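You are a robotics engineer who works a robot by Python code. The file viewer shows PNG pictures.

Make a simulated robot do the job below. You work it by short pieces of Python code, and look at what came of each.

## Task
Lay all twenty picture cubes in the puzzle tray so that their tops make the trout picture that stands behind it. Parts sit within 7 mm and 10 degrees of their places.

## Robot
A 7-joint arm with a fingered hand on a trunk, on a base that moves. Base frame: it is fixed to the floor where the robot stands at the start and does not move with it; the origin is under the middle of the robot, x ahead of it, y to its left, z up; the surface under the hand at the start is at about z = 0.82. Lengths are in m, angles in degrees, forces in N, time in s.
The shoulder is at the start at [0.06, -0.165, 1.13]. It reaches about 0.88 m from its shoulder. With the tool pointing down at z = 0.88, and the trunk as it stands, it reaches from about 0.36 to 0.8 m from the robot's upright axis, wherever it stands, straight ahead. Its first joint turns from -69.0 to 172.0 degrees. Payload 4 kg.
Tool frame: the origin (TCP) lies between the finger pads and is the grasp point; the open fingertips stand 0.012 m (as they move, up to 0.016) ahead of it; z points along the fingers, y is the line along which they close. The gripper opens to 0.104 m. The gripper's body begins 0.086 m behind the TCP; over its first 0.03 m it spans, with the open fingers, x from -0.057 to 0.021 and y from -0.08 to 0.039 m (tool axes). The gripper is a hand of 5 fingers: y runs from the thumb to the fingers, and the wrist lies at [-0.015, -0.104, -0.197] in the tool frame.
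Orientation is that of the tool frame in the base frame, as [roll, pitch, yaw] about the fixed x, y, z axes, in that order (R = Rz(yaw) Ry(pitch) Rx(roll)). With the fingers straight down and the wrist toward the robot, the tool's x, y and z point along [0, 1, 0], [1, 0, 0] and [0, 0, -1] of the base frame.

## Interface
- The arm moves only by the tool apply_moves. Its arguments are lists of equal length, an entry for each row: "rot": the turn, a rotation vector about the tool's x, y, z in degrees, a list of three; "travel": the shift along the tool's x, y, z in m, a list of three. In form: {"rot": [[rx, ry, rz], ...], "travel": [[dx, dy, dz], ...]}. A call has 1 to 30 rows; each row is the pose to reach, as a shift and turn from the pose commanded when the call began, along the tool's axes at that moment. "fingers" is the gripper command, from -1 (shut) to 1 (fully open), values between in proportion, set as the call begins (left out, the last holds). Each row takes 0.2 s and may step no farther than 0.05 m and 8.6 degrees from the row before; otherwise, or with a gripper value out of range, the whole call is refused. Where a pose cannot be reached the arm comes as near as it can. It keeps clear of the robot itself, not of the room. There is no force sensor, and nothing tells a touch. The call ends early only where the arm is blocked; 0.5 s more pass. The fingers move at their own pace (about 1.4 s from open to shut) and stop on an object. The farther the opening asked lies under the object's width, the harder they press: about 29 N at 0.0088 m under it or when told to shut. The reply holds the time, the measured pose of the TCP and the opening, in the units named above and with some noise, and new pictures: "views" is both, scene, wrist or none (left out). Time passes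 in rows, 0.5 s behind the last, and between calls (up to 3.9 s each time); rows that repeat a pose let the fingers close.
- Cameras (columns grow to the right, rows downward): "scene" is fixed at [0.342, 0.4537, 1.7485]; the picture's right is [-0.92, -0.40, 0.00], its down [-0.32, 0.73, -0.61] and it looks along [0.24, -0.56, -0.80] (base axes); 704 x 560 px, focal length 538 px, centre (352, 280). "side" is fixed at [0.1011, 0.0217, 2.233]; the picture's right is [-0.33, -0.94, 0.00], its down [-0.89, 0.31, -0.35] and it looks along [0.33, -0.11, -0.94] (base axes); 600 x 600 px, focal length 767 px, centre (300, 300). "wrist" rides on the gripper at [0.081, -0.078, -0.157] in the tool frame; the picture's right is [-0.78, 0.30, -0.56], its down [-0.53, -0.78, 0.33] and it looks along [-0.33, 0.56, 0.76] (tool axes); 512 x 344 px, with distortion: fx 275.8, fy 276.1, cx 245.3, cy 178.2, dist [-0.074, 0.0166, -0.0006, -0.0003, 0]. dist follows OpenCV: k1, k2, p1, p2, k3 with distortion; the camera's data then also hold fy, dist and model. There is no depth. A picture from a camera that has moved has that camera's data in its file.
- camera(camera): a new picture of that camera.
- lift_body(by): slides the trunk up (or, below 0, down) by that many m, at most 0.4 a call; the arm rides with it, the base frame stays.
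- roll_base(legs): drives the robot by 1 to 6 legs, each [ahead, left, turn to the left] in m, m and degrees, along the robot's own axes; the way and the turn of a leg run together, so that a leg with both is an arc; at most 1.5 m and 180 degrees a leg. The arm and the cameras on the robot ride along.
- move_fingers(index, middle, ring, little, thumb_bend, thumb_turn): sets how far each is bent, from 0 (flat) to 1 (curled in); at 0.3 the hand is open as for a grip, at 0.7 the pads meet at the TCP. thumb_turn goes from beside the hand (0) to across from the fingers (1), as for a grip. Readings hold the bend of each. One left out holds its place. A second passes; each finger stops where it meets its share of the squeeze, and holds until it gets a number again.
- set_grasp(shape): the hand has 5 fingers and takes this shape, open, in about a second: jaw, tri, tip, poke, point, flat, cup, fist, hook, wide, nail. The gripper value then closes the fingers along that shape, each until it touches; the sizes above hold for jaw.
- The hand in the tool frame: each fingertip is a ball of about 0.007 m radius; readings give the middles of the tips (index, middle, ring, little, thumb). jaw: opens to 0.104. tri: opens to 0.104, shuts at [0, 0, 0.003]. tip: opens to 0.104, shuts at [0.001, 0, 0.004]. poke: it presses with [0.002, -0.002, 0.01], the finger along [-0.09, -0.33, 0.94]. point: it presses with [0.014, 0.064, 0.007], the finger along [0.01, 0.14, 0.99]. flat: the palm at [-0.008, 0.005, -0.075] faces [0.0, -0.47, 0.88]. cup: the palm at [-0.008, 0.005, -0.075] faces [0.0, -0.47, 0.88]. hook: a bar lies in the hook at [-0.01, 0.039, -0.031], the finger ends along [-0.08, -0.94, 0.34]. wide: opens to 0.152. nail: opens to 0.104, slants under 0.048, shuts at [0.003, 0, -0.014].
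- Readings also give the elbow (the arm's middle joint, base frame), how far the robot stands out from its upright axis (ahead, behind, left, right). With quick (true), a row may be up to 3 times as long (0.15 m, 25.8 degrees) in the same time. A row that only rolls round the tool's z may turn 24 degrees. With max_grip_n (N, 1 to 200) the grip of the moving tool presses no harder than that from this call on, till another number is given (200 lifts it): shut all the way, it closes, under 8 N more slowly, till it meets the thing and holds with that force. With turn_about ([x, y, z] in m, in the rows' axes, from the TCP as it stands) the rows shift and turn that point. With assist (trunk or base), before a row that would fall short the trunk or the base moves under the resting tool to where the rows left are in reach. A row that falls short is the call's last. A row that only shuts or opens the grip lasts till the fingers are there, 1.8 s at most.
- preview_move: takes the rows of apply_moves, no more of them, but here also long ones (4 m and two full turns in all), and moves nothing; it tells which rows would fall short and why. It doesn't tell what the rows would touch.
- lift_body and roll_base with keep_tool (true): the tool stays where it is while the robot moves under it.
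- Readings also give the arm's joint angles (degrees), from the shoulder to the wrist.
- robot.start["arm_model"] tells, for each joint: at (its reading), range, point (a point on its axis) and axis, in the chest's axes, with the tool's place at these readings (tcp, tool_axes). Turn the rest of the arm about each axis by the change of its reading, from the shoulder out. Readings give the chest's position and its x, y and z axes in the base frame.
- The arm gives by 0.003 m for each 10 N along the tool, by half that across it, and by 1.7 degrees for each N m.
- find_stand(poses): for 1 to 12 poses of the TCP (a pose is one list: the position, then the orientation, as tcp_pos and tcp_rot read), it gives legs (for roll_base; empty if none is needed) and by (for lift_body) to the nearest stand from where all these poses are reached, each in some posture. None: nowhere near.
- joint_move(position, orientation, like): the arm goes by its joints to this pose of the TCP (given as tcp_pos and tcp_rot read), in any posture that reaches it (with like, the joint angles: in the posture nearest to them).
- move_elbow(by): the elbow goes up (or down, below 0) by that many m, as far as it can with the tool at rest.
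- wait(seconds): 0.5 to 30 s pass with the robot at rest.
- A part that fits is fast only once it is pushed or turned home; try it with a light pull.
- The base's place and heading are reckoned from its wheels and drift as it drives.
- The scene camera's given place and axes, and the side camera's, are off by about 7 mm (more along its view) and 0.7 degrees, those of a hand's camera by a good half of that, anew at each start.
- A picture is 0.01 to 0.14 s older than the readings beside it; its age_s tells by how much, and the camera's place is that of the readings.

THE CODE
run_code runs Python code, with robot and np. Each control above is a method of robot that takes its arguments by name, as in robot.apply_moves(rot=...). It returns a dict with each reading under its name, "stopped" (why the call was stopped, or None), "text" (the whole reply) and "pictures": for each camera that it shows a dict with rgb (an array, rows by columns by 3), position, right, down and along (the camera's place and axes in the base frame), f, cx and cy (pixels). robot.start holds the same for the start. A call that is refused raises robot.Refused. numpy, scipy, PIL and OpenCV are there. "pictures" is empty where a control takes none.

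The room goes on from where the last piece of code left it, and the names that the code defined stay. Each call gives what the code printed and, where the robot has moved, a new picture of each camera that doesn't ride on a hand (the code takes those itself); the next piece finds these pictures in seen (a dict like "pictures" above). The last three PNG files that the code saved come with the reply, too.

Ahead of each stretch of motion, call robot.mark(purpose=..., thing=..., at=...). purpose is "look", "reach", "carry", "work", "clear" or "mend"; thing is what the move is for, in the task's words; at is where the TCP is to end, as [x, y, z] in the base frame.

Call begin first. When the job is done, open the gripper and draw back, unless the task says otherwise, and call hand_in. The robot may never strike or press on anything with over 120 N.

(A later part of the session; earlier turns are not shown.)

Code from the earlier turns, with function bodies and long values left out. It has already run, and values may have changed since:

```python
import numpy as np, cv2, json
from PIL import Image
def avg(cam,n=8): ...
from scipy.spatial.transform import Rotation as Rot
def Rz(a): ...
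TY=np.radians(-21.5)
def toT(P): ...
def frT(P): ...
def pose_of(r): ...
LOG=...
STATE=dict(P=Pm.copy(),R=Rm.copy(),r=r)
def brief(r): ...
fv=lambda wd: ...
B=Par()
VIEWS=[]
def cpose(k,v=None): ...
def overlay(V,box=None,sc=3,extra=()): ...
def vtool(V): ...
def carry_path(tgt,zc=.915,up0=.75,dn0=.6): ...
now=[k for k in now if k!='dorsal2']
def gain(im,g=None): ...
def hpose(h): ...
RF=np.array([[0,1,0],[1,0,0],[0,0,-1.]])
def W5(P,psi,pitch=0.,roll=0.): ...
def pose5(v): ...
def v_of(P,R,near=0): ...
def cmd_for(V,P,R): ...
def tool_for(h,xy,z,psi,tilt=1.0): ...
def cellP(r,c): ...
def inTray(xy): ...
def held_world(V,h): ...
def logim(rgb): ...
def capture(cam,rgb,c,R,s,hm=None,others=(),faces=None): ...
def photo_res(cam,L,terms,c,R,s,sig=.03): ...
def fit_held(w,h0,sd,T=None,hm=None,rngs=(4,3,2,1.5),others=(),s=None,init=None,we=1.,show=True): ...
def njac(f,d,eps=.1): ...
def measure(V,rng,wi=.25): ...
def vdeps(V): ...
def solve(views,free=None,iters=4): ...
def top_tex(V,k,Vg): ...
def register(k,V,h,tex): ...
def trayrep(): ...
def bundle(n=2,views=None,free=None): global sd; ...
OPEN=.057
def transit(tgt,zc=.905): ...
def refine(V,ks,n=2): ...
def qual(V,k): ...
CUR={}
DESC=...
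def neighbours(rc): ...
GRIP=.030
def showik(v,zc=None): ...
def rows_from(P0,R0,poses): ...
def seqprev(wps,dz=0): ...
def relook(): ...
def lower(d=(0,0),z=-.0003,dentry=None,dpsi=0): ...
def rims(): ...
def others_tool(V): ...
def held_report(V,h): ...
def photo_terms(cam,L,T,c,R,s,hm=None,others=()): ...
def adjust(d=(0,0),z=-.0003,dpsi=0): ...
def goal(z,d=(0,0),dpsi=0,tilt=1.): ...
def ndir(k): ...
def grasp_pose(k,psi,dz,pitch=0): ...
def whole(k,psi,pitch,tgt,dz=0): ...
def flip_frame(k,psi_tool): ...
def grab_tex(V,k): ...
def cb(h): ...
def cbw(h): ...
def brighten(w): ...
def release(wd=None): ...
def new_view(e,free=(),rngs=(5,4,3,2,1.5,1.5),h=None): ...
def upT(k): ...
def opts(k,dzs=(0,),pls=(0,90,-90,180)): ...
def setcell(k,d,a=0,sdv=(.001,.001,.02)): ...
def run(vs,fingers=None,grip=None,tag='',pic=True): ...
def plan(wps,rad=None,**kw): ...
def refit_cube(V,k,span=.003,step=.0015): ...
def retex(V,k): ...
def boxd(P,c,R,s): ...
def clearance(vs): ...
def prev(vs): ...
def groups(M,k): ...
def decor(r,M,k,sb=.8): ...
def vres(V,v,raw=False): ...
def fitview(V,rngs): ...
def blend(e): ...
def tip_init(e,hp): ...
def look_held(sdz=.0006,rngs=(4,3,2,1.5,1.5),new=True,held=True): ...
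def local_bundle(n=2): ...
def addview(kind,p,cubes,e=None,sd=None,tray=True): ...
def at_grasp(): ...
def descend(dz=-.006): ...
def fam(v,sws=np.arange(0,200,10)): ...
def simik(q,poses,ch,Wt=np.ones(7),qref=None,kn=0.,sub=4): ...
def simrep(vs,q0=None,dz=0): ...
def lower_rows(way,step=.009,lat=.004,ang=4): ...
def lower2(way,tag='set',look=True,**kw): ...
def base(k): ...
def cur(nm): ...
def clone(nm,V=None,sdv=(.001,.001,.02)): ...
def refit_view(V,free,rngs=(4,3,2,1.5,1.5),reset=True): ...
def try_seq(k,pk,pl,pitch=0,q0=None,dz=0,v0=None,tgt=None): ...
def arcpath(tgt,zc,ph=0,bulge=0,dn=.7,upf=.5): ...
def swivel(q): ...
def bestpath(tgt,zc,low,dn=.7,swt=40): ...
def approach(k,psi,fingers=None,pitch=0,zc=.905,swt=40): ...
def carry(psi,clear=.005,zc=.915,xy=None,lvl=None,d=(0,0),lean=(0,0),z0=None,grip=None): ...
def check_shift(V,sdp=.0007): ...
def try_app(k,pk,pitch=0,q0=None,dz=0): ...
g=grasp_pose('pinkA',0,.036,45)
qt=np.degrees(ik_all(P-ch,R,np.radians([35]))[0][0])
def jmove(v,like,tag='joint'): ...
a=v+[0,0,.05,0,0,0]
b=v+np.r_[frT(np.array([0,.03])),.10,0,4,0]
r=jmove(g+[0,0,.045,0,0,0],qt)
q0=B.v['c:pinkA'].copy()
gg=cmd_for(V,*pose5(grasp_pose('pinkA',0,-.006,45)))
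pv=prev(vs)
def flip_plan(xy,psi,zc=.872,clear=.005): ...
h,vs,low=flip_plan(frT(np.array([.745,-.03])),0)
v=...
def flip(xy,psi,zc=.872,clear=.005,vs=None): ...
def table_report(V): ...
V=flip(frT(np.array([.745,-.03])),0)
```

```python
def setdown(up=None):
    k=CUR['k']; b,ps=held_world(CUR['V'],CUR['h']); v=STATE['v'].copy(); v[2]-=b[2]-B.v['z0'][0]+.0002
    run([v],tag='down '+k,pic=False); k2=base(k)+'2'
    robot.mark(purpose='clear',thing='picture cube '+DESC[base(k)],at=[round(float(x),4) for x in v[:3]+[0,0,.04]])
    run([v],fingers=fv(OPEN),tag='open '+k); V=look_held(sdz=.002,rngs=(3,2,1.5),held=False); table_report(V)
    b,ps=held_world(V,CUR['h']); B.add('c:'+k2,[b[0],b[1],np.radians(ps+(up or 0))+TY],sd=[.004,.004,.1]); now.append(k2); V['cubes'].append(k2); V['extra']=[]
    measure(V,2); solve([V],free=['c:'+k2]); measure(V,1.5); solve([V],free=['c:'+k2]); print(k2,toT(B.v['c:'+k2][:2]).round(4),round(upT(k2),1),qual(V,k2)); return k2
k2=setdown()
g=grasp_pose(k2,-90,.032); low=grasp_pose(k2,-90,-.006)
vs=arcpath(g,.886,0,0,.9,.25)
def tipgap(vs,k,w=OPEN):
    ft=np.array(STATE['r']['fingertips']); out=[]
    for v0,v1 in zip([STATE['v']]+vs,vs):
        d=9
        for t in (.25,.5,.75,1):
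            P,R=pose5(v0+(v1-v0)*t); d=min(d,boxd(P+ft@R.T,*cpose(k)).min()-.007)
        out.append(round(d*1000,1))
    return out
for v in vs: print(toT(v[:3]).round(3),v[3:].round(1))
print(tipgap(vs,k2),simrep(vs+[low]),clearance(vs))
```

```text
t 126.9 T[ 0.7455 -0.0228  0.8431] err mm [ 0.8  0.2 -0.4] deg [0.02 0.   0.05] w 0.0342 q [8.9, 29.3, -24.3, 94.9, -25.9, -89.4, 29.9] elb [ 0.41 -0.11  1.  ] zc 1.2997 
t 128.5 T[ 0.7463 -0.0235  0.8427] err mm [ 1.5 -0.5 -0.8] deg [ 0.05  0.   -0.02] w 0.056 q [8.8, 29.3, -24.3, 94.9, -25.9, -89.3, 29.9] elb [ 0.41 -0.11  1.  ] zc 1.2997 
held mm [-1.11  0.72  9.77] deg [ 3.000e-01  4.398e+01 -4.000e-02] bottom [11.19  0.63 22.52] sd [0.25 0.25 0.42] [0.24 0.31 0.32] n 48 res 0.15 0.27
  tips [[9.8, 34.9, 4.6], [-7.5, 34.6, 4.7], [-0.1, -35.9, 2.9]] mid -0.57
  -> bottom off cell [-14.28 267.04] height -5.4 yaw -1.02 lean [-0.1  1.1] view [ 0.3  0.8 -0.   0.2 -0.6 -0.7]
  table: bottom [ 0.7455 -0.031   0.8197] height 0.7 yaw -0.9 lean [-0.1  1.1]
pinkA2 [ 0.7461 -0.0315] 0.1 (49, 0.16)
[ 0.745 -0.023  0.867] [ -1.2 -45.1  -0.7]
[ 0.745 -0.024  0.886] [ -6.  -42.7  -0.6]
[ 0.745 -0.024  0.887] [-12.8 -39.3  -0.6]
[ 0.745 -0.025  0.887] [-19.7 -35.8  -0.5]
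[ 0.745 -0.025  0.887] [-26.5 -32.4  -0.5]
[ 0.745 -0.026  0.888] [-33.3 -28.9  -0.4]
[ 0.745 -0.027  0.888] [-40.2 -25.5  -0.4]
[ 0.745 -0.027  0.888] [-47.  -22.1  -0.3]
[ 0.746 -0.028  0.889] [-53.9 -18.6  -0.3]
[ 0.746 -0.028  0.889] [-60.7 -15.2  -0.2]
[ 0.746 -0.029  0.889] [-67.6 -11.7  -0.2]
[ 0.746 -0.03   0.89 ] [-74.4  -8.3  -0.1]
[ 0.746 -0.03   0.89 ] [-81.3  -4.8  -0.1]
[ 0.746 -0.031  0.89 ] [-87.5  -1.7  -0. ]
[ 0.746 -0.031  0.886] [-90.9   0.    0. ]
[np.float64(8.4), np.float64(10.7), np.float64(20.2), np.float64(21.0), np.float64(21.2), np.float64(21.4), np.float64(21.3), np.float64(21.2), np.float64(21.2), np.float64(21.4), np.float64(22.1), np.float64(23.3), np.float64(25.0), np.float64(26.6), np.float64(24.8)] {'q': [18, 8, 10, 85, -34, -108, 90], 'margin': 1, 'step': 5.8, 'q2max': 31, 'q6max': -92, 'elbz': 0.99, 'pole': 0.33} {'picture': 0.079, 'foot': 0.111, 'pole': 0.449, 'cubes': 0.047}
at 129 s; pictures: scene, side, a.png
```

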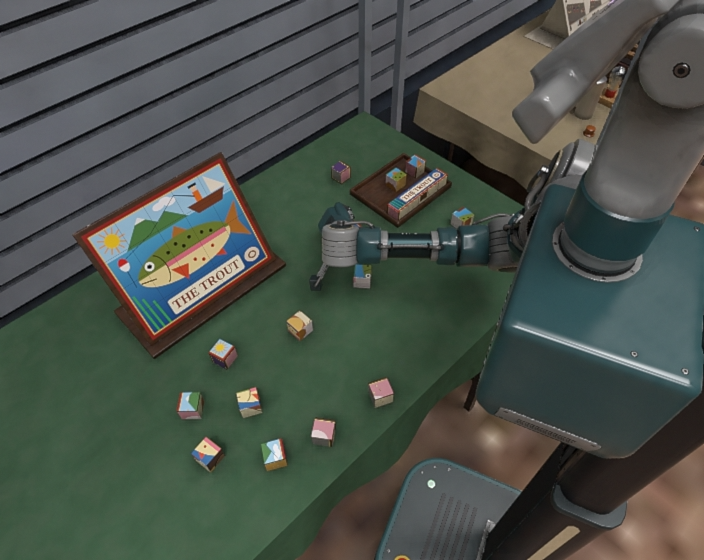

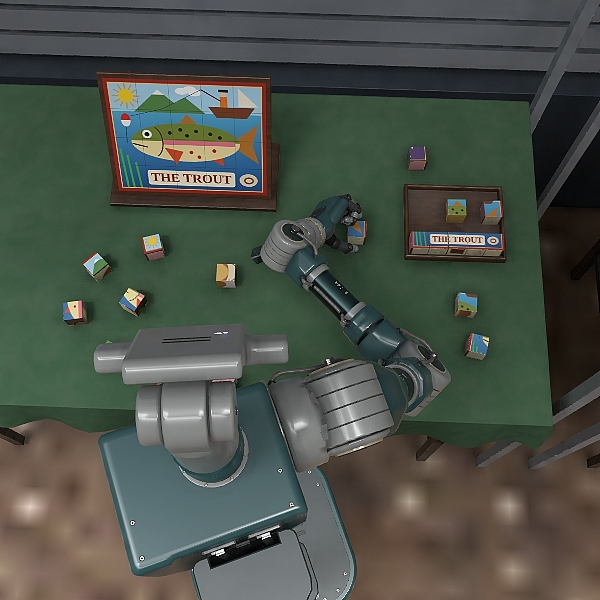

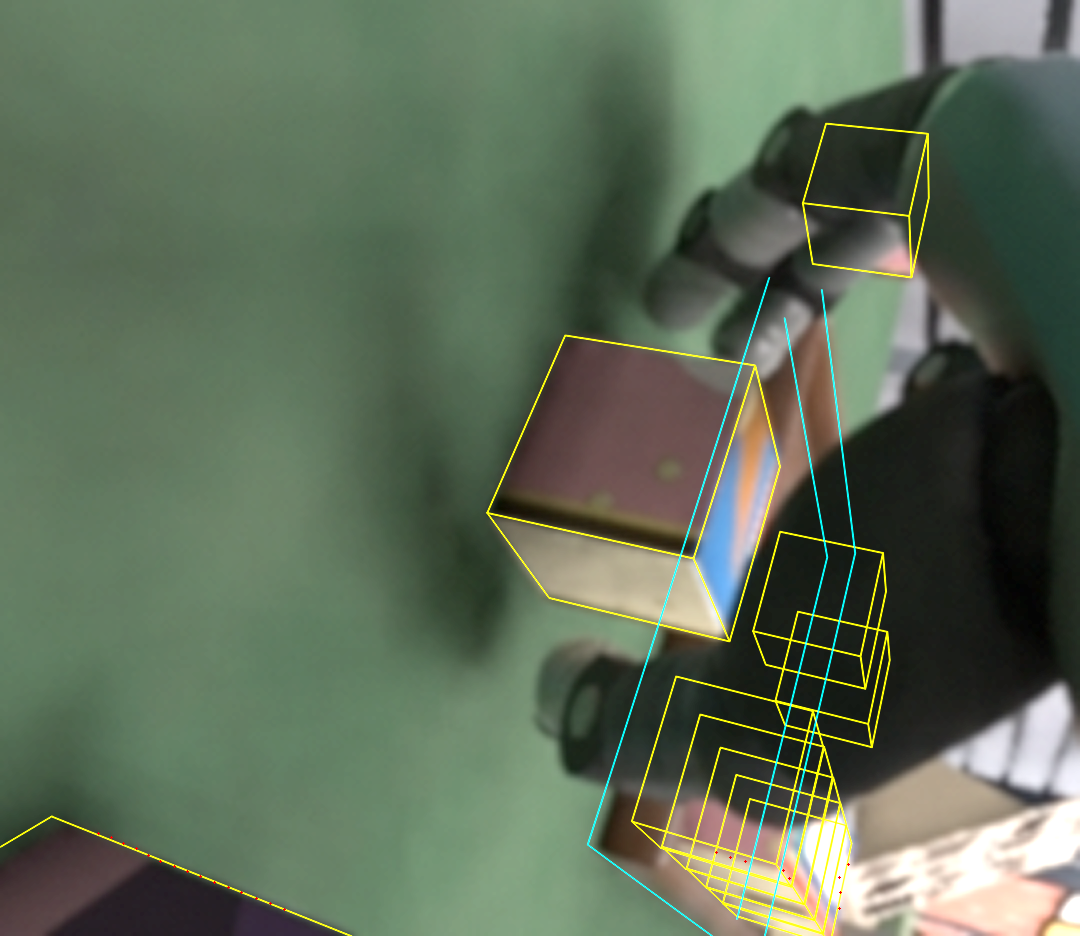

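```python
def regrip_path(g,zc=.886,fp=.7,fy=.25):
    v=STATE['v']; a=v.copy(); a[2]=zc; b=g.copy(); b[2]=max(zc,g[2]+.002); m=(a+b)/2; m[3]=a[3]+(b[3]-a[3])*fy; m[4:]=a[4:]+(b[4:]-a[4:])*fp
    return plan([a,m,b],[(.3,.15),(.5,.5)])
for psi in(-90,90):
  g=grasp_pose(k2,psi,.032); low=grasp_pose(k2,psi,-.006)
  for fp,fy in((.6,.35),(.8,.3),(1,.3)):
    vs=regrip_path(g,.886,fp,fy); s=simrep(vs+[low]); print(psi,fp,fy,len(vs),s,round(swivel(s['q'])),min(tipgap(vs,k2)))
  sv_=STATE['v']; STATE['v']=low
  for ln in(0,8):
    t=W5([*cellP(2,4),.895],psi); P,R=pose5(t); dR=Rot.from_rotvec(Rz(TY)@np.radians([0,ln,0])).as_matrix(); t=v_of(P,dR@R,psi)
    b=carry_path(t)+[t-[0,0,.04,0,0,0]]; s2=simrep(b,s['q']); print('   lean',ln,s2,round(swivel(s2['q'])),clearance(b))
  STATE['v']=sv_
```

```text
-90 0.6 0.35 15 {'q': [18, 8, 10, 85, -34, -108, 90], 'margin': 1, 'step': 5.7, 'q2max': 31, 'q6max': -92, 'elbz': 0.99, 'pole': 0.33} 5 8.4
-90 0.8 0.3 15 {'q': [18, 8, 10, 85, -34, -108, 90], 'margin': 1, 'step': 5.6, 'q2max': 31, 'q6max': -92, 'elbz': 0.98, 'pole': 0.33} 5 8.4
-90 1 0.3 16 {'q': [18, 7, 10, 85, -34, -108, 90], 'margin': 1, 'step': 5.6, 'q2max': 31, 'q6max': -92, 'elbz': 0.98, 'pole': 0.33} 4 8.4
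   lean 0 {'q': [16, 26, 34, 71, -23, -88, 71], 'margin': 2, 'step': 7.4, 'q2max': 28, 'q6max': -88, 'elbz': 0.99, 'pole': 0.34} 13 {'picture': 0.104, 'foot': 0.131, 'pole': 0.292, 'cubes': 0.035}
   lean 8 {'q': [22, 29, 31, 63, -26, -91, 68], 'margin': 2, 'step': 7.8, 'q2max': 30, 'q6max': -91, 'elbz': 0.99, 'pole': 0.34} 12 {'picture': 0.104, 'foot': 0.131, 'pole': 0.302, 'cubes': 0.037}
90 0.6 0.35 15 {'q': [16, 57, -22, 72, 98, -69, -82], 'margin': 23, 'step': 16.6, 'q2max': 68, 'q6max': -38, 'elbz': 1.01, 'pole': 0.17} 73 8.4
90 0.8 0.3 15 {'q': [15, 54, -17, 72, 94, -72, -82], 'margin': 23, 'step': 14.6, 'q2max': 63, 'q6max': -46, 'elbz': 1.01, 'pole': 0.18} 68 8.4
90 1 0.3 16 {'q': [14, 53, -14, 72, 92, -74, -82], 'margin': 23, 'step': 13.2, 'q2max': 59, 'q6max': -50, 'elbz': 1.01, 'pole': 0.19} 66 8.4
   lean 0 {'q': [42, 51, 46, 13, 23, -98, -133], 'margin': 11, 'step': 66.9, 'q2max': 64, 'q6max': -75, 'elbz': 1.11, 'pole': 0.2} -5 {'picture': 0.148, 'foot': 0.134, 'pole': 0.223, 'cubes': 0.034}
   lean 8 {'q': [39, 60, -33, 18, 101, -93, -121], 'margin': 14, 'step': 24.1, 'q2max': 64, 'q6max': -75, 'elbz': 1.11, 'pole': 0.21} 76 {'picture': 0.148, 'foot': 0.134, 'pole': 0.247, 'cubes': 0.032}
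at 129 s; pictures: none, as the robot has not moved
```

```python
def regrip(k,psi,dz=.026,pitch=0,fp=.65,fy=.35,zc=None):
    g=grasp_pose(k,psi,dz,pitch); low=grasp_pose(k,psi,-.006,pitch); vs=regrip_path(g,zc or g[2]+.002,fp,fy)
    pv=prev(vs+[low]); tg=min(tipgap(vs,k)); print(pv,len(vs),simrep(vs+[low]),'tips',tg); assert pv.startswith('every') and tg>5
    robot.mark(purpose='reach',thing='picture cube '+DESC[base(k)],at=[round(float(x),4) for x in low[:3]])
    run(vs,tag='hover '+k); V=new_view(LOG[-1]); q0=B.v['c:'+k].copy(); refine(V,[k]); CUR.clear(); CUR.update(k=k,Vh=V,pitch=pitch)
    print('cube moved by',((B.v['c:'+k]-q0)*[1000,1000,57.3]).round(1),'quality',qual(V,k),'view',(B.v[f"v{V['i']}"]*1000).round(1))
    Image.fromarray(gain(overlay(V,sc=2))).save('a.png'); return V
V=regrip(k2,-90)
```

```text
clearance {'picture': 0.096, 'foot': 0.111, 'pole': 0.449, 'cubes': 0.034}
every row is in reach 15 {'q': [18, 8, 10, 85, -34, -108, 91], 'margin': 2, 'step': 5.6, 'q2max': 31, 'q6max': -92, 'elbz': 0.99, 'pole': 0.33} tips 8.4
t 132.0 T[ 0.7468 -0.0322  0.8825] err mm [ 0.7 -1.1  0. ] deg [ 0.2  -0.2  -0.17] w 0.0562 q [19.5, 8.5, 9.2, 89.5, -34.6, -113.3, 87.1] elb [0.43 0.01 0.99] zc 1.2997 
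cube moved by [-0.2  0.5 -0.3] quality (29, 0.39) view [-1.1  0.5  0.6 -0.5  0.3  1.8]
at 132 s; pictures: scene, side, a.png
```

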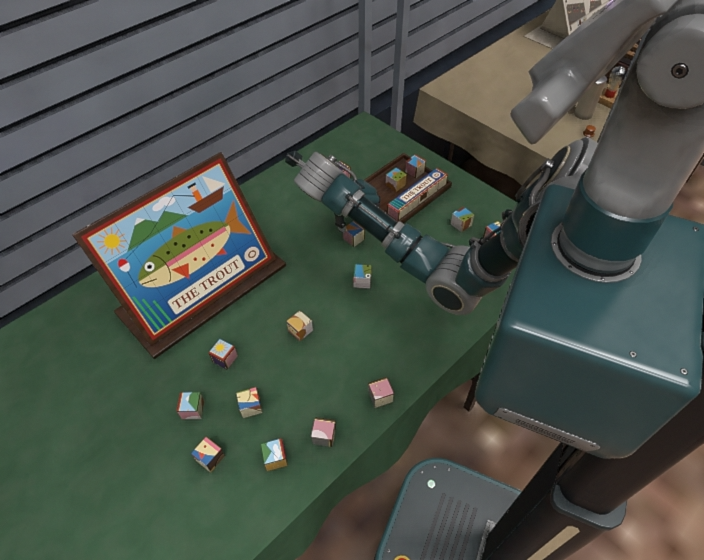

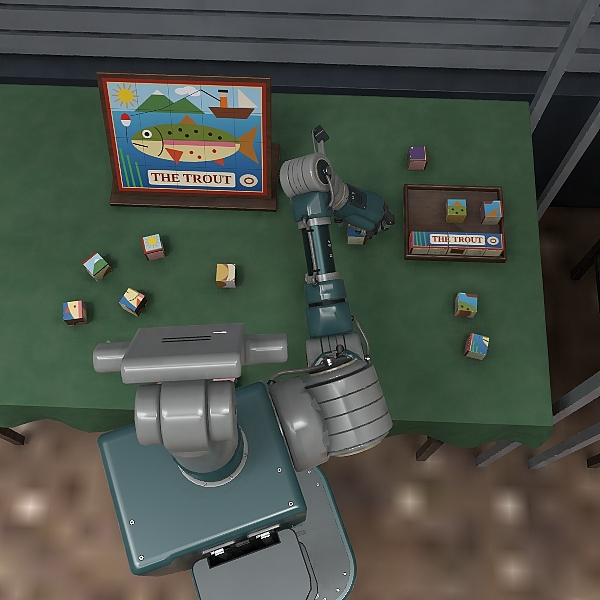

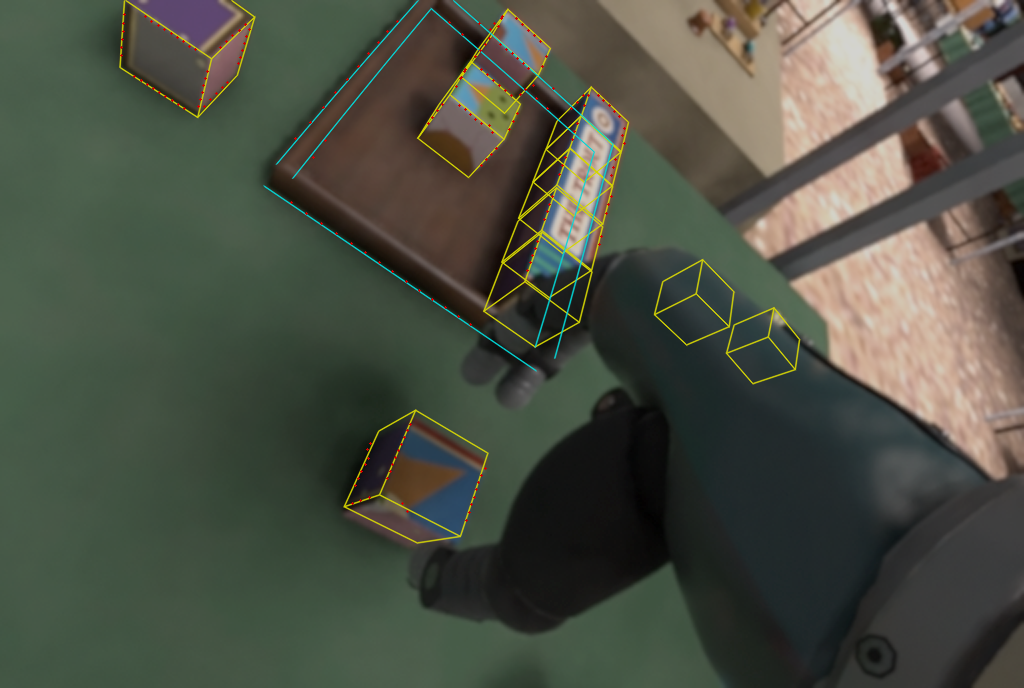

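```python
im=overlay(V,(150,185,270,295),8); raw=np.array(Image.fromarray(np.uint8(V['p']['rgb'])).crop((150,185,270,295)).resize((960,880),Image.BICUBIC))
Image.fromarray(np.hstack([gain(im,2.2),gain(raw,2.2)])).save('a.png')
```

```text
at 132 s; pictures: a.png
```

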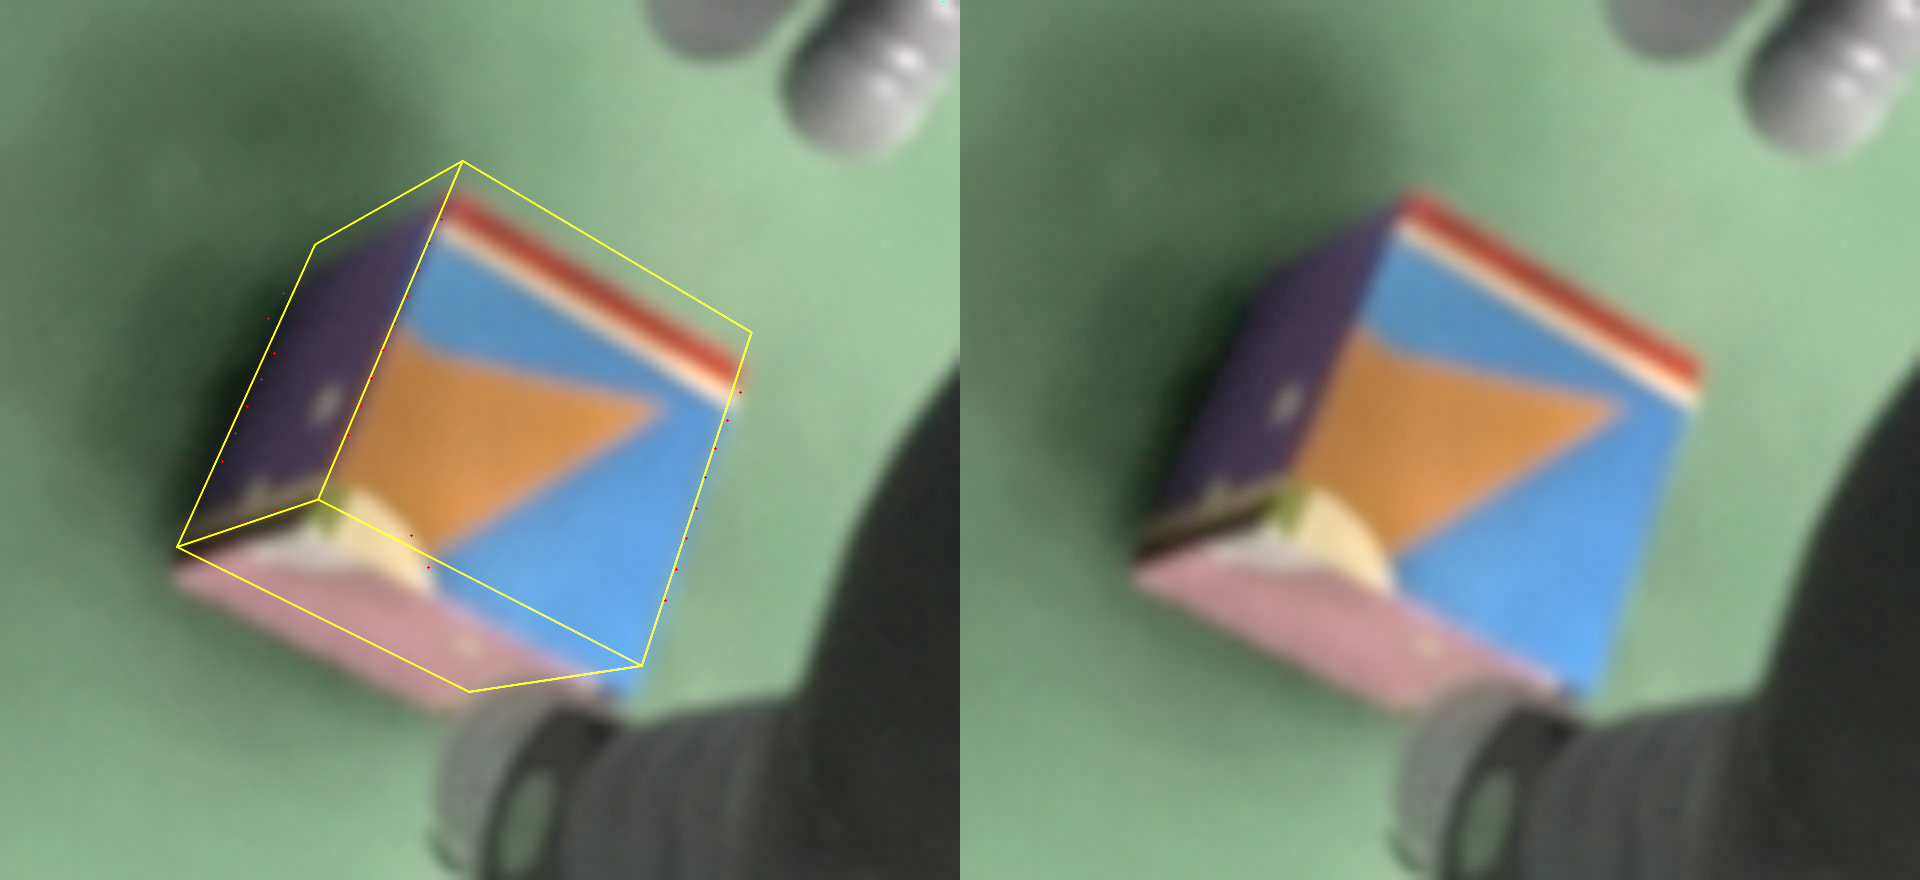

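```python
def untie(k,V):
    for U in VIEWS:
        if U is not V and k in U['cubes']:
            U['cubes'].remove(k); U['meas']=[m for m in U['meas'] if m[0]!=k]; U['ph']=[m for m in U.get('ph',[]) if m[0]!=k]
untie(k2,V); refit_cube(V,k2,.0045,.0015); refine(V,[k2]); print(qual(V,k2),toT(B.v['c:'+k2][:2]),upT(k2),(B.v[f"v{V['i']}"]*1000).round(1))
a_=gain(overlay(V,(150,185,270,295),6),2.2)
assert qual(V,k2)[0]>35 and qual(V,k2)[1]<.35
descend(-.006)
Image.fromarray(np.hstack([a_,gain(overlay(CUR['Vg'],(160,170,280,280),6),2.2)])).save('a.png')
```

```text
pinkA2 moved [-0.3  3.1] -0.6 score 35.5
(52, 0.2) [ 0.74499485 -0.02797149] -0.6505566538059497 [-0.7  0.7  0.7  0.  -0.8  0.6]
t 133.0 T[ 0.7453 -0.0276  0.849 ] err mm [-0.1  0.1 -0.4] deg [-0.2  -0.1  -0.18] w 0.0562 q [18.7, 7.1, 9.6, 84.9, -35.0, -109.0, 91.1] elb [0.42 0.02 0.99] zc 1.2997 
in tool [ 0.2 -0.  11.8] [ 0.1 -0.  -1. ] (53, 0.33) {'+z': 621, '+y': 543, '-x': 468}
at 133 s; pictures: scene, side, a.png
```

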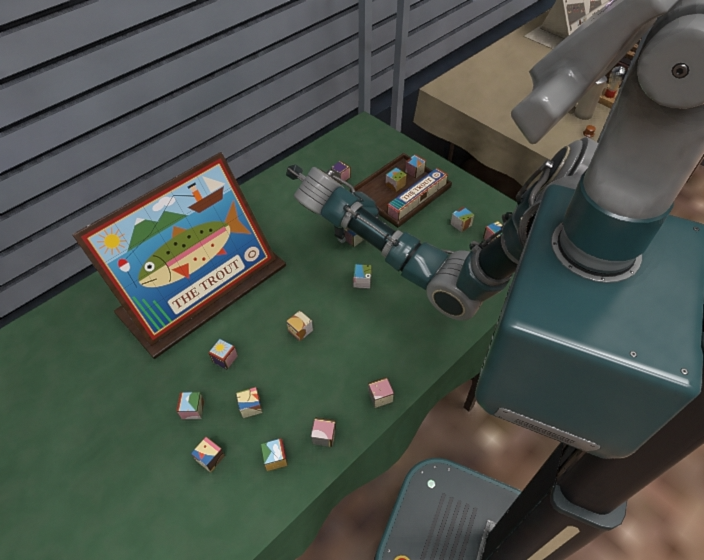

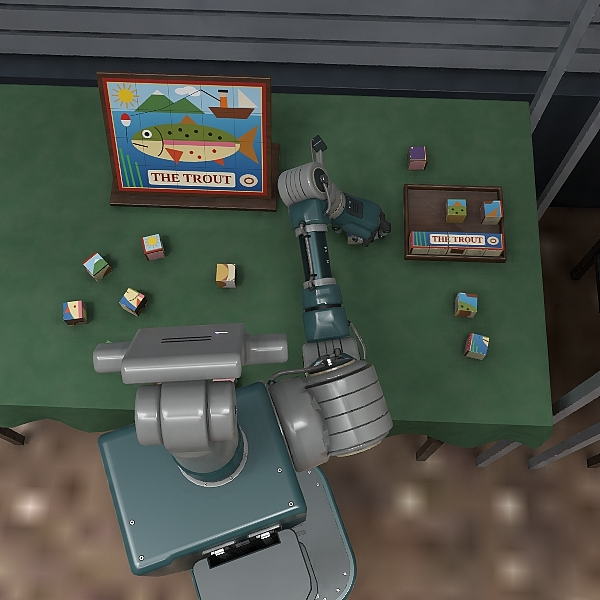

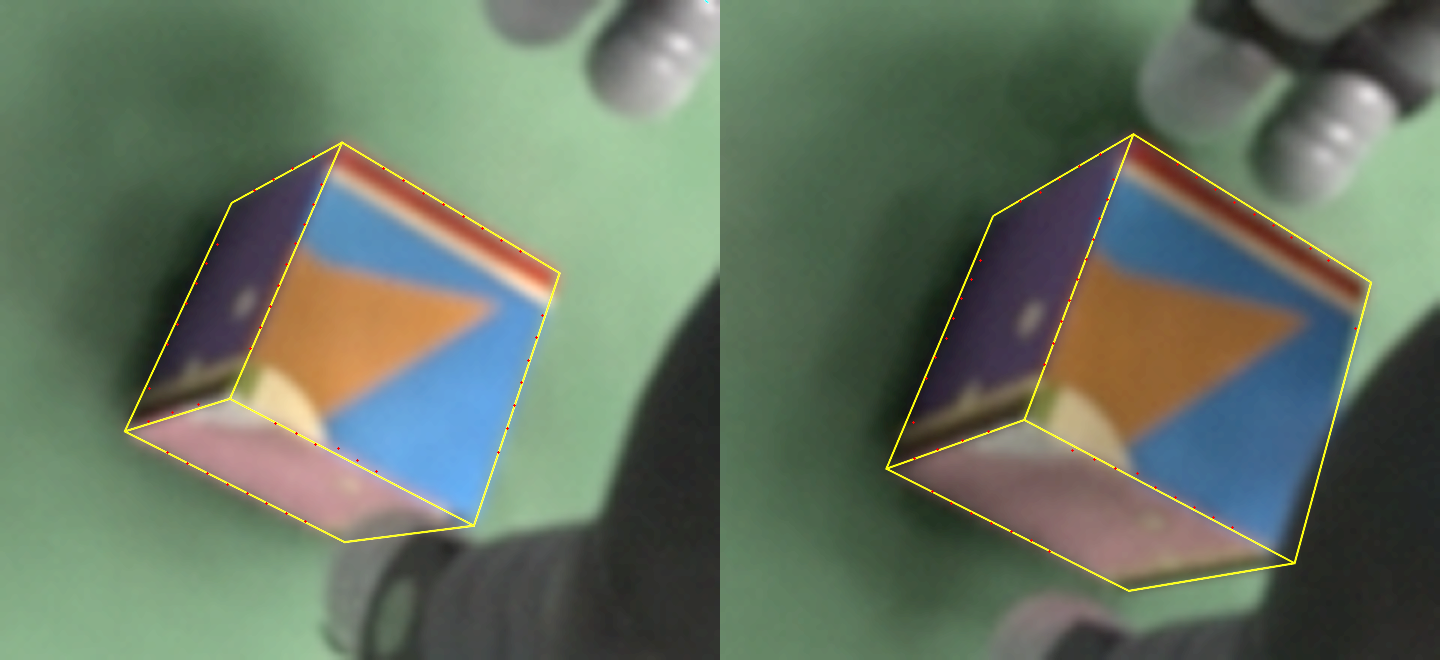

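```python
V=carry(-90,d=(-2.5,1.0),lean=(10,0),zc=.905); local_bundle(1); V=look_held(new=False)
Image.fromarray(gain(overlay(V,sc=2))).save('b.png')
```

```text
clearance {'picture': 0.102, 'foot': 0.129, 'pole': 0.29, 'cubes': 0.034}
path 0 0 9 rows {'q': [16, 26, 34, 71, -24, -88, 71], 'margin': 1, 'step': 10.0, 'q2max': 31, 'q6max': -88, 'elbz': 0.99, 'pole': 0.34} swivel 13 every row is in reach
t 136.3 T[ 0.7631 -0.298   0.8962] err mm [-0.3 -0.5 -0.3] deg [-0.07 -0.1   0.03] w 0.0325 q [26.8, 26.2, 35.2, 67.0, -34.7, -96.3, 60.0] elb [ 0.48 -0.08  1.04] zc 1.2993 
held mm [-0.28 -0.88 14.21] deg [ 0.87  0.91 -0.65] bottom [ 0.   -1.15 31.93] sd [0.16 0.2  0.3 ] [0.24 0.2  0.12] n 44 res 0.35 0.71
  tips [[9.6, 22.4, 4.2], [-8.8, 22.3, 4.3], [-0.2, -25.5, 3.3]] mid -1.57
  -> bottom off cell [-2.89  1.48] height 39.0 yaw -0.27 lean [ 9.2 -0.8] view [-1.3 -0.5  0.4 -0.2  0.9 -0.7]
       .        |       .        |       .        |       .        |       .        
       .        |       .        | +0.1 -0.6 +0.4d|       .        | -1.7 +0.9 +0.7d
       .        |       .        |       .        |       .        |       .        
 -0.3 +1.0 +0.1d| +0.2 +1.3 -0.0d| +0.4 +0.4 -0.3d| +0.4 +1.2 +0.0d| +0.3 +1.3 +0.2d
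held mm [-0.28 -0.88 14.21] deg [ 0.87  0.91 -0.65] bottom [ 0.   -1.15 31.93] sd [0.16 0.2  0.3 ] [0.24 0.2  0.12] n 44 res 0.35 0.71
  tips [[9.6, 22.4, 4.2], [-8.8, 22.3, 4.3], [-0.2, -25.5, 3.3]] mid -1.57
  -> bottom off cell [-2.9   1.55] height 39.0 yaw -0.26 lean [ 9.2 -0.8] view [-1.2 -0.4  0.4  0.1  0.6 -0.4]
at 136 s; pictures: scene, side, a.png, b.png
```

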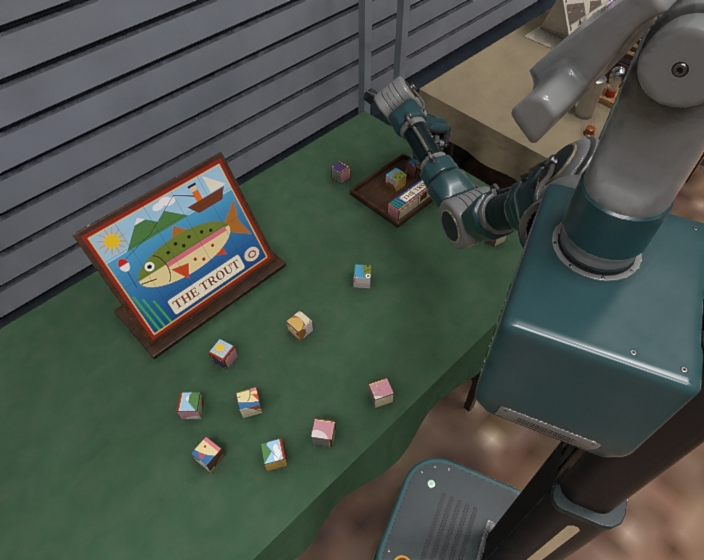

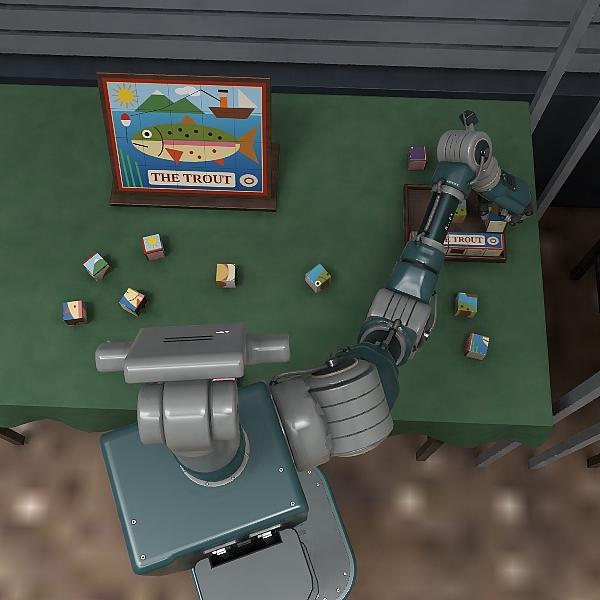

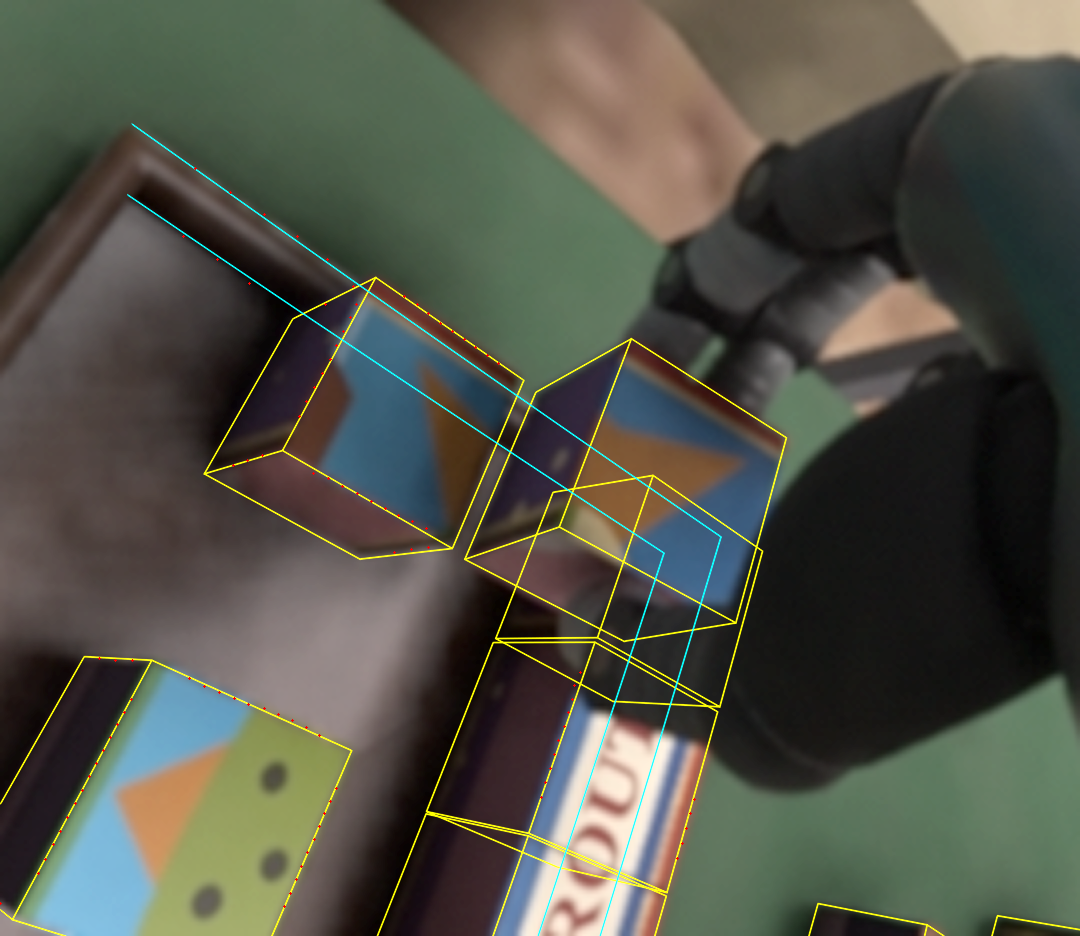

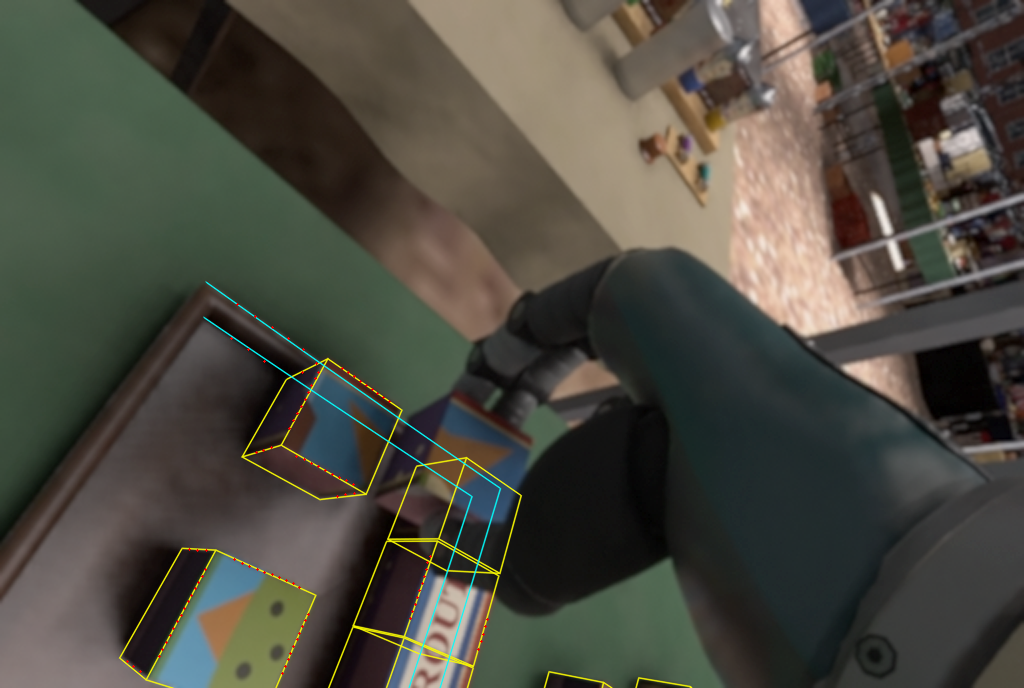

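```python
e=LOG[-1]; w12=avg('wrist',16)[0]; e['w']=w12
for L_ in LOG:
    if L_['tag'].startswith(('tray hover','flipped')): ft=np.array(L_['r']['fingertips'])[[0,1,4]]*1000; print(L_['tag'],L_['r']['gripper_width'],ft.round(1).tolist())
sd_=np.array([.0015,.0015,.003,.02,.02,.03])
h1,im1=fit_held(brighten(w12),CUR['hp'],sd_,None,others=others_tool(V),we=1,init=CUR['h'],rngs=(2.5,2,1.5,1.5))
h2,im2=fit_held(brighten(w12),CUR['hp'],sd_,CUR['TX'],others=others_tool(V),we=.01,init=CUR['h'],rngs=(2.5,2,1.5,1.5))
h3,im3=fit_held(brighten(w12),CUR['hp'],sd_,{'+z':CUR['TX']['+z']},others=others_tool(V),we=.01,init=CUR['hp'],rngs=(2.5,2,1.5,1.5))
print(CUR['hp']*1000)
raw=np.array(Image.fromarray(np.uint8(np.clip(w12['rgb']*3.2,0,255))).crop((160,170,290,290)).resize((650,600),Image.BICUBIC))
Image.fromarray(np.vstack([np.hstack([im1,im2]),np.hstack([im3,raw])])).save('a.png')
```

```text
tray hover dorsal 0.0285 [[9.3, 21.1, 3.7], [-9.6, 20.6, 3.7], [-0.3, -25.4, 2.7]]
tray hover THE 0.0324 [[8.6, 24.0, 3.6], [-9.0, 24.8, 3.6], [0.9, -22.6, 2.8]]
tray hover pinkB 0.0312 [[8.7, 22.8, 4.5], [-8.8, 22.9, 4.0], [-0.3, -24.9, 2.8]]
tray hover OUT 0.0346 [[9.1, 23.7, 2.3], [-9.4, 22.7, 2.4], [-0.1, -23.8, 2.8]]
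tray hover reed 0.0348 [[9.0, 24.1, 4.2], [-9.1, 24.1, 3.7], [0.2, -24.6, 3.2]]
tray hover TR 0.0328 [[8.5, 24.4, 4.4], [-9.2, 23.7, 4.2], [-0.5, -23.6, 3.0]]
tray hover ring 0.0332 [[8.8, 24.5, 3.8], [-7.8, 23.8, 4.4], [-0.5, -22.9, 3.0]]
flipped pinkA 0.0342 [[9.2, 23.6, 4.3], [-8.0, 23.8, 3.9], [-0.2, -23.8, 3.1]]
tray hover pinkA2 0.0325 [[9.6, 22.4, 4.2], [-8.8, 22.3, 4.3], [-0.2, -25.5, 3.3]]
held mm [ 0.56 -2.34 11.51] deg [ 0.49 -0.37  0.14] bottom [ 0.45 -2.49 29.23] sd [0.26 0.35 0.75] [0.46 0.27 0.41] n 43 res 0.31 
held mm [-0.48 -0.54 14.72] deg [ 0.54  1.1  -0.74] bottom [-0.14 -0.71 32.44] sd [0.18 0.22 0.33] [0.27 0.22 0.12] n 44 res 0.01 0.69
held mm [-0.7  -0.11 15.3 ] deg [ 0.02  1.38 -0.93] bottom [-0.27 -0.12 33.01] sd [0.31 0.34 0.5 ] [0.4  0.36 0.15] n 42 res 0.01 1.01
[  0.18928888  -1.775       11.75801753   0.           0.
 -12.21730476]
at 136 s; pictures: a.png
```

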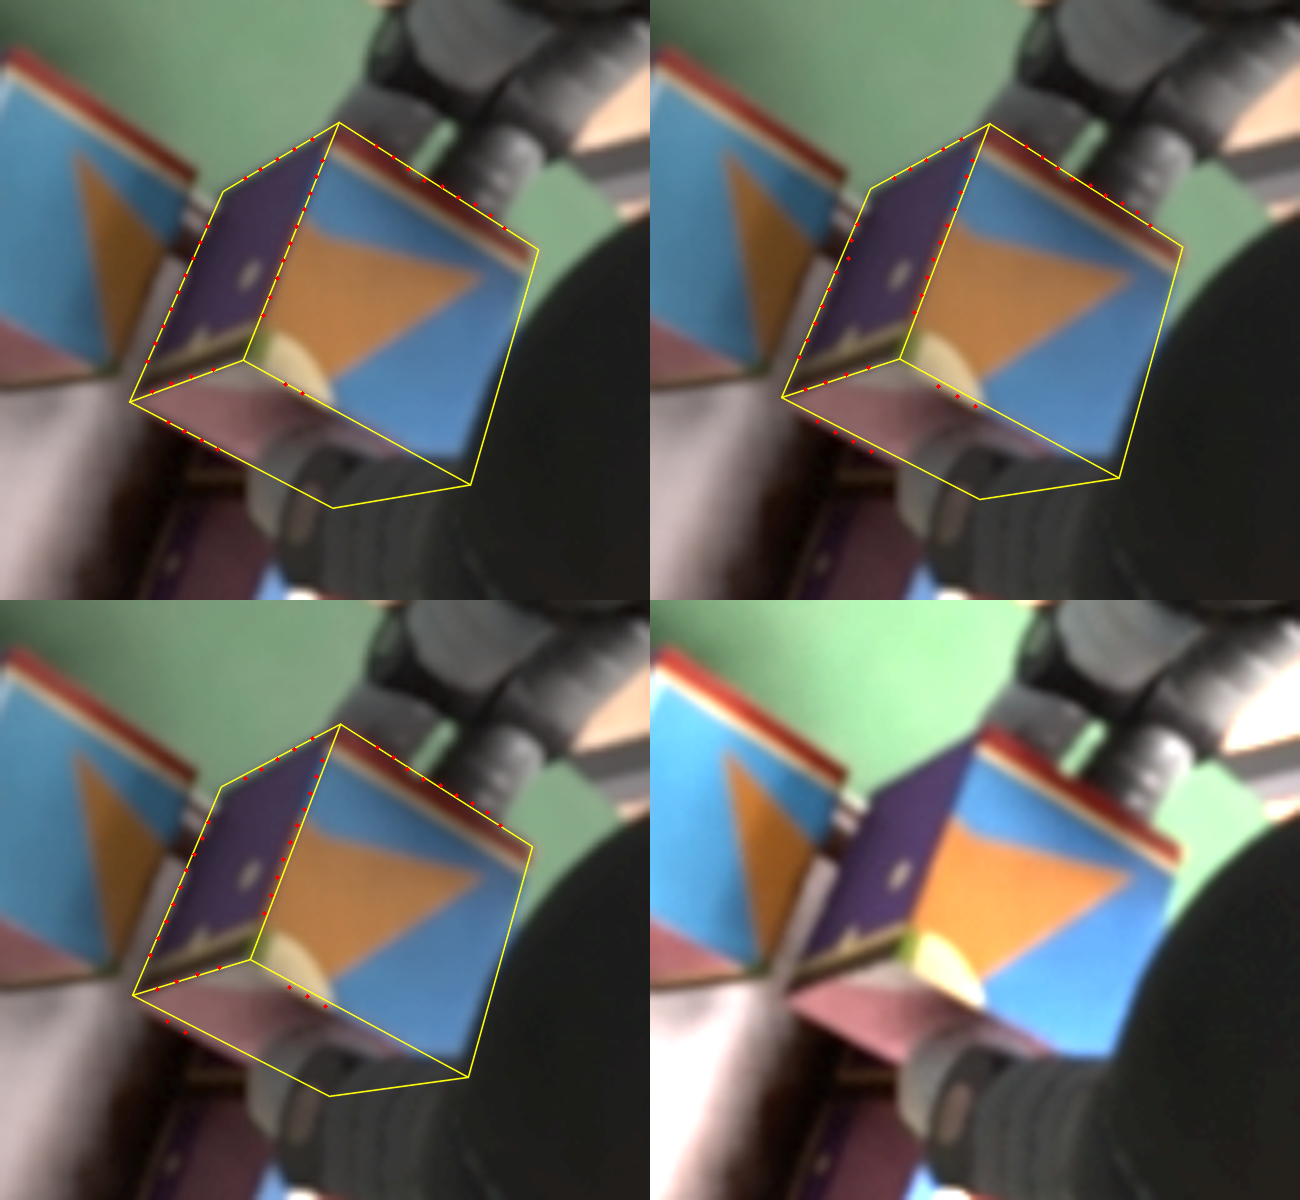

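```python
def look_held(sdz=.0003,rngs=(4,3,2,1.5,1.5),new=True,held=True,we=.7):
    e=LOG[-1]; sd_=np.array([.001,.0003 if held else .0015,sdz,.012,.012,.03])
    if held:
        CUR['hp']=tip_init(e,CUR['hp'])
        if CUR.get('V') is None: CUR['h'][1]=CUR['hp'][1]
    V=new_view(e,h=CUR['h'],rngs=rngs) if new else CUR['V']; Pv,Rv=vtool(V)
    h,im=fit_held(brighten(e['w']),CUR['hp'],sd_,CUR['TX'],others=others_tool(V),we=we,init=CUR['h'],rngs=(2.5,2,1.5,1.5)); CUR['h']=h; CUR['V']=V; c,R=hpose(h); V['extra']=[(Pv+Rv@c,Rv@R,.036)]
    ft=np.array(e['r']['fingertips'])[[0,1,4]]*1000; print('  tips',ft.round(1).tolist(),'mid',round(((ft[0,1]+ft[1,1])/2+ft[2,1])/2,2),'prior',(CUR['hp'][:3]*1000).round(1)); held_report(V,h)
    im=overlay(V,(70,110,340,344),4,extra=[(Pv+Rv@c,Rv@R@RF,B.v['s'][0])]); Image.fromarray(gain(im,215/np.percentile(e['w']['rgb'][110:344,70:300],99))).save('a.png'); return V
CUR['h']=h1.copy(); V=look_held(new=False)
```

```text
held mm [-0.08 -1.26 13.65] deg [ 1.22  0.66 -0.52] bottom [ 0.13 -1.64 31.37] sd [0.14 0.18 0.28] [0.23 0.18 0.12] n 45 res 0.5 0.7
  tips [[9.6, 22.4, 4.2], [-8.8, 22.3, 4.3], [-0.2, -25.5, 3.3]] mid -1.57 prior [ 0.2 -1.8 11.8]
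  -> bottom off cell [-2.68  2.04] height 39.5 yaw -0.45 lean [ 9.4 -1.2] view [-1.2 -0.4  0.4  0.1  0.6 -0.4]
at 136 s; pictures: a.png
```

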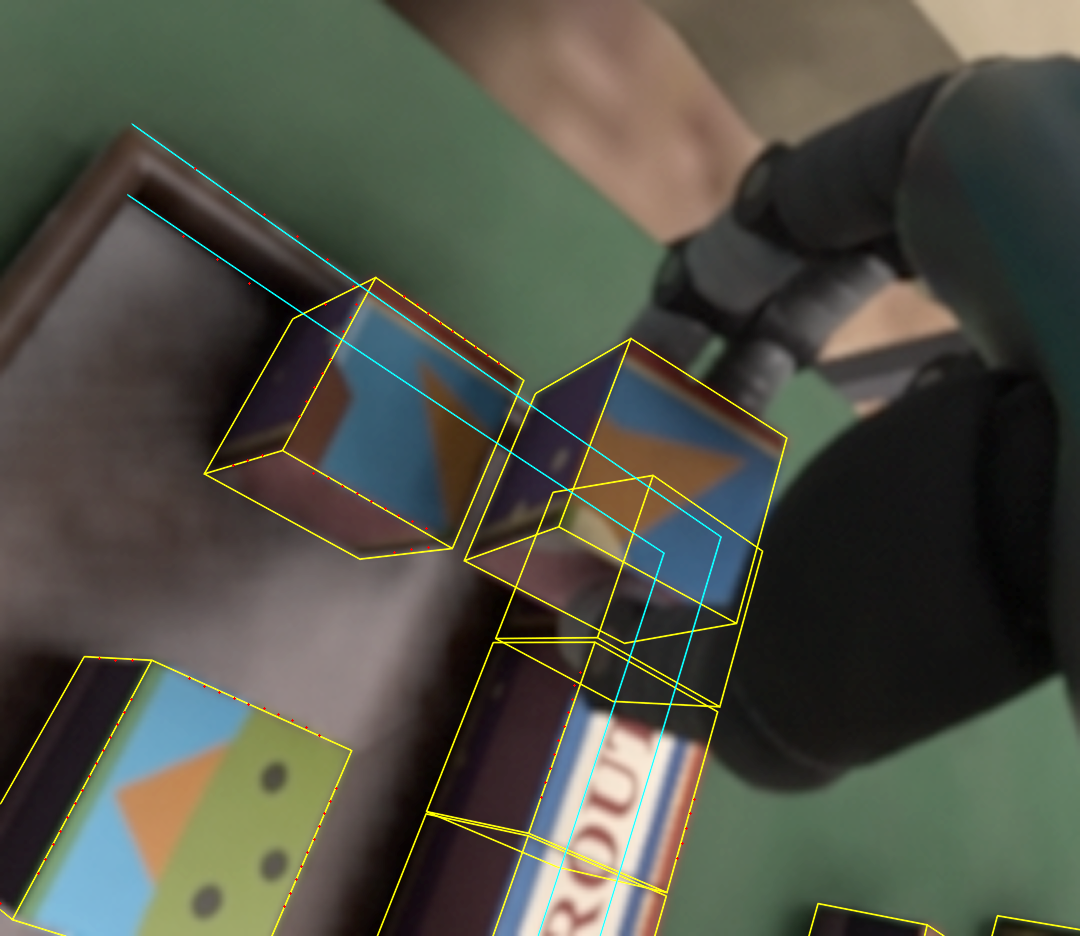

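```python
def crop(rgb,box=(160,170,290,290),sc=6,g=None):
    a=rgb[box[1]:box[3],box[0]:box[2]].astype(float); g=g or 235/np.percentile(a,97)
    return cv2.resize(np.uint8(np.clip(a*g,0,255)),None,fx=sc,fy=sc,interpolation=cv2.INTER_CUBIC)
ring=[L_ for L_ in LOG if L_['tag'] in('tray hover ring','at ring')]
A_=crop(CUR['Vg']['p']['rgb']); B_=crop(w12['rgb'])
for im in(A_,B_):
    for x in range(0,780,60): im[:,x]=(255,255,255)
    for y in range(0,720,60): im[y,:]=(255,255,255)
Image.fromarray(np.vstack([np.hstack([A_,B_]),np.hstack([crop(ring[0]['w']['rgb']),crop(ring[1]['w']['rgb'])])])).save('a.png')
for k in('f','fx','fy','cx','cy','dist','age_s'): print(k,CUR['Vg']['p'].get(k),w12.get(k))
```

```text
f 275.8 275.8
fx None None
fy 276.1 276.1
cx 245.3 245.3
cy 178.2 178.2
dist [-0.074   0.0166 -0.0006 -0.0003  0.    ] [-0.074   0.0166 -0.0006 -0.0003  0.    ]
age_s 0.114 0.104
at 136 s; pictures: a.png
```

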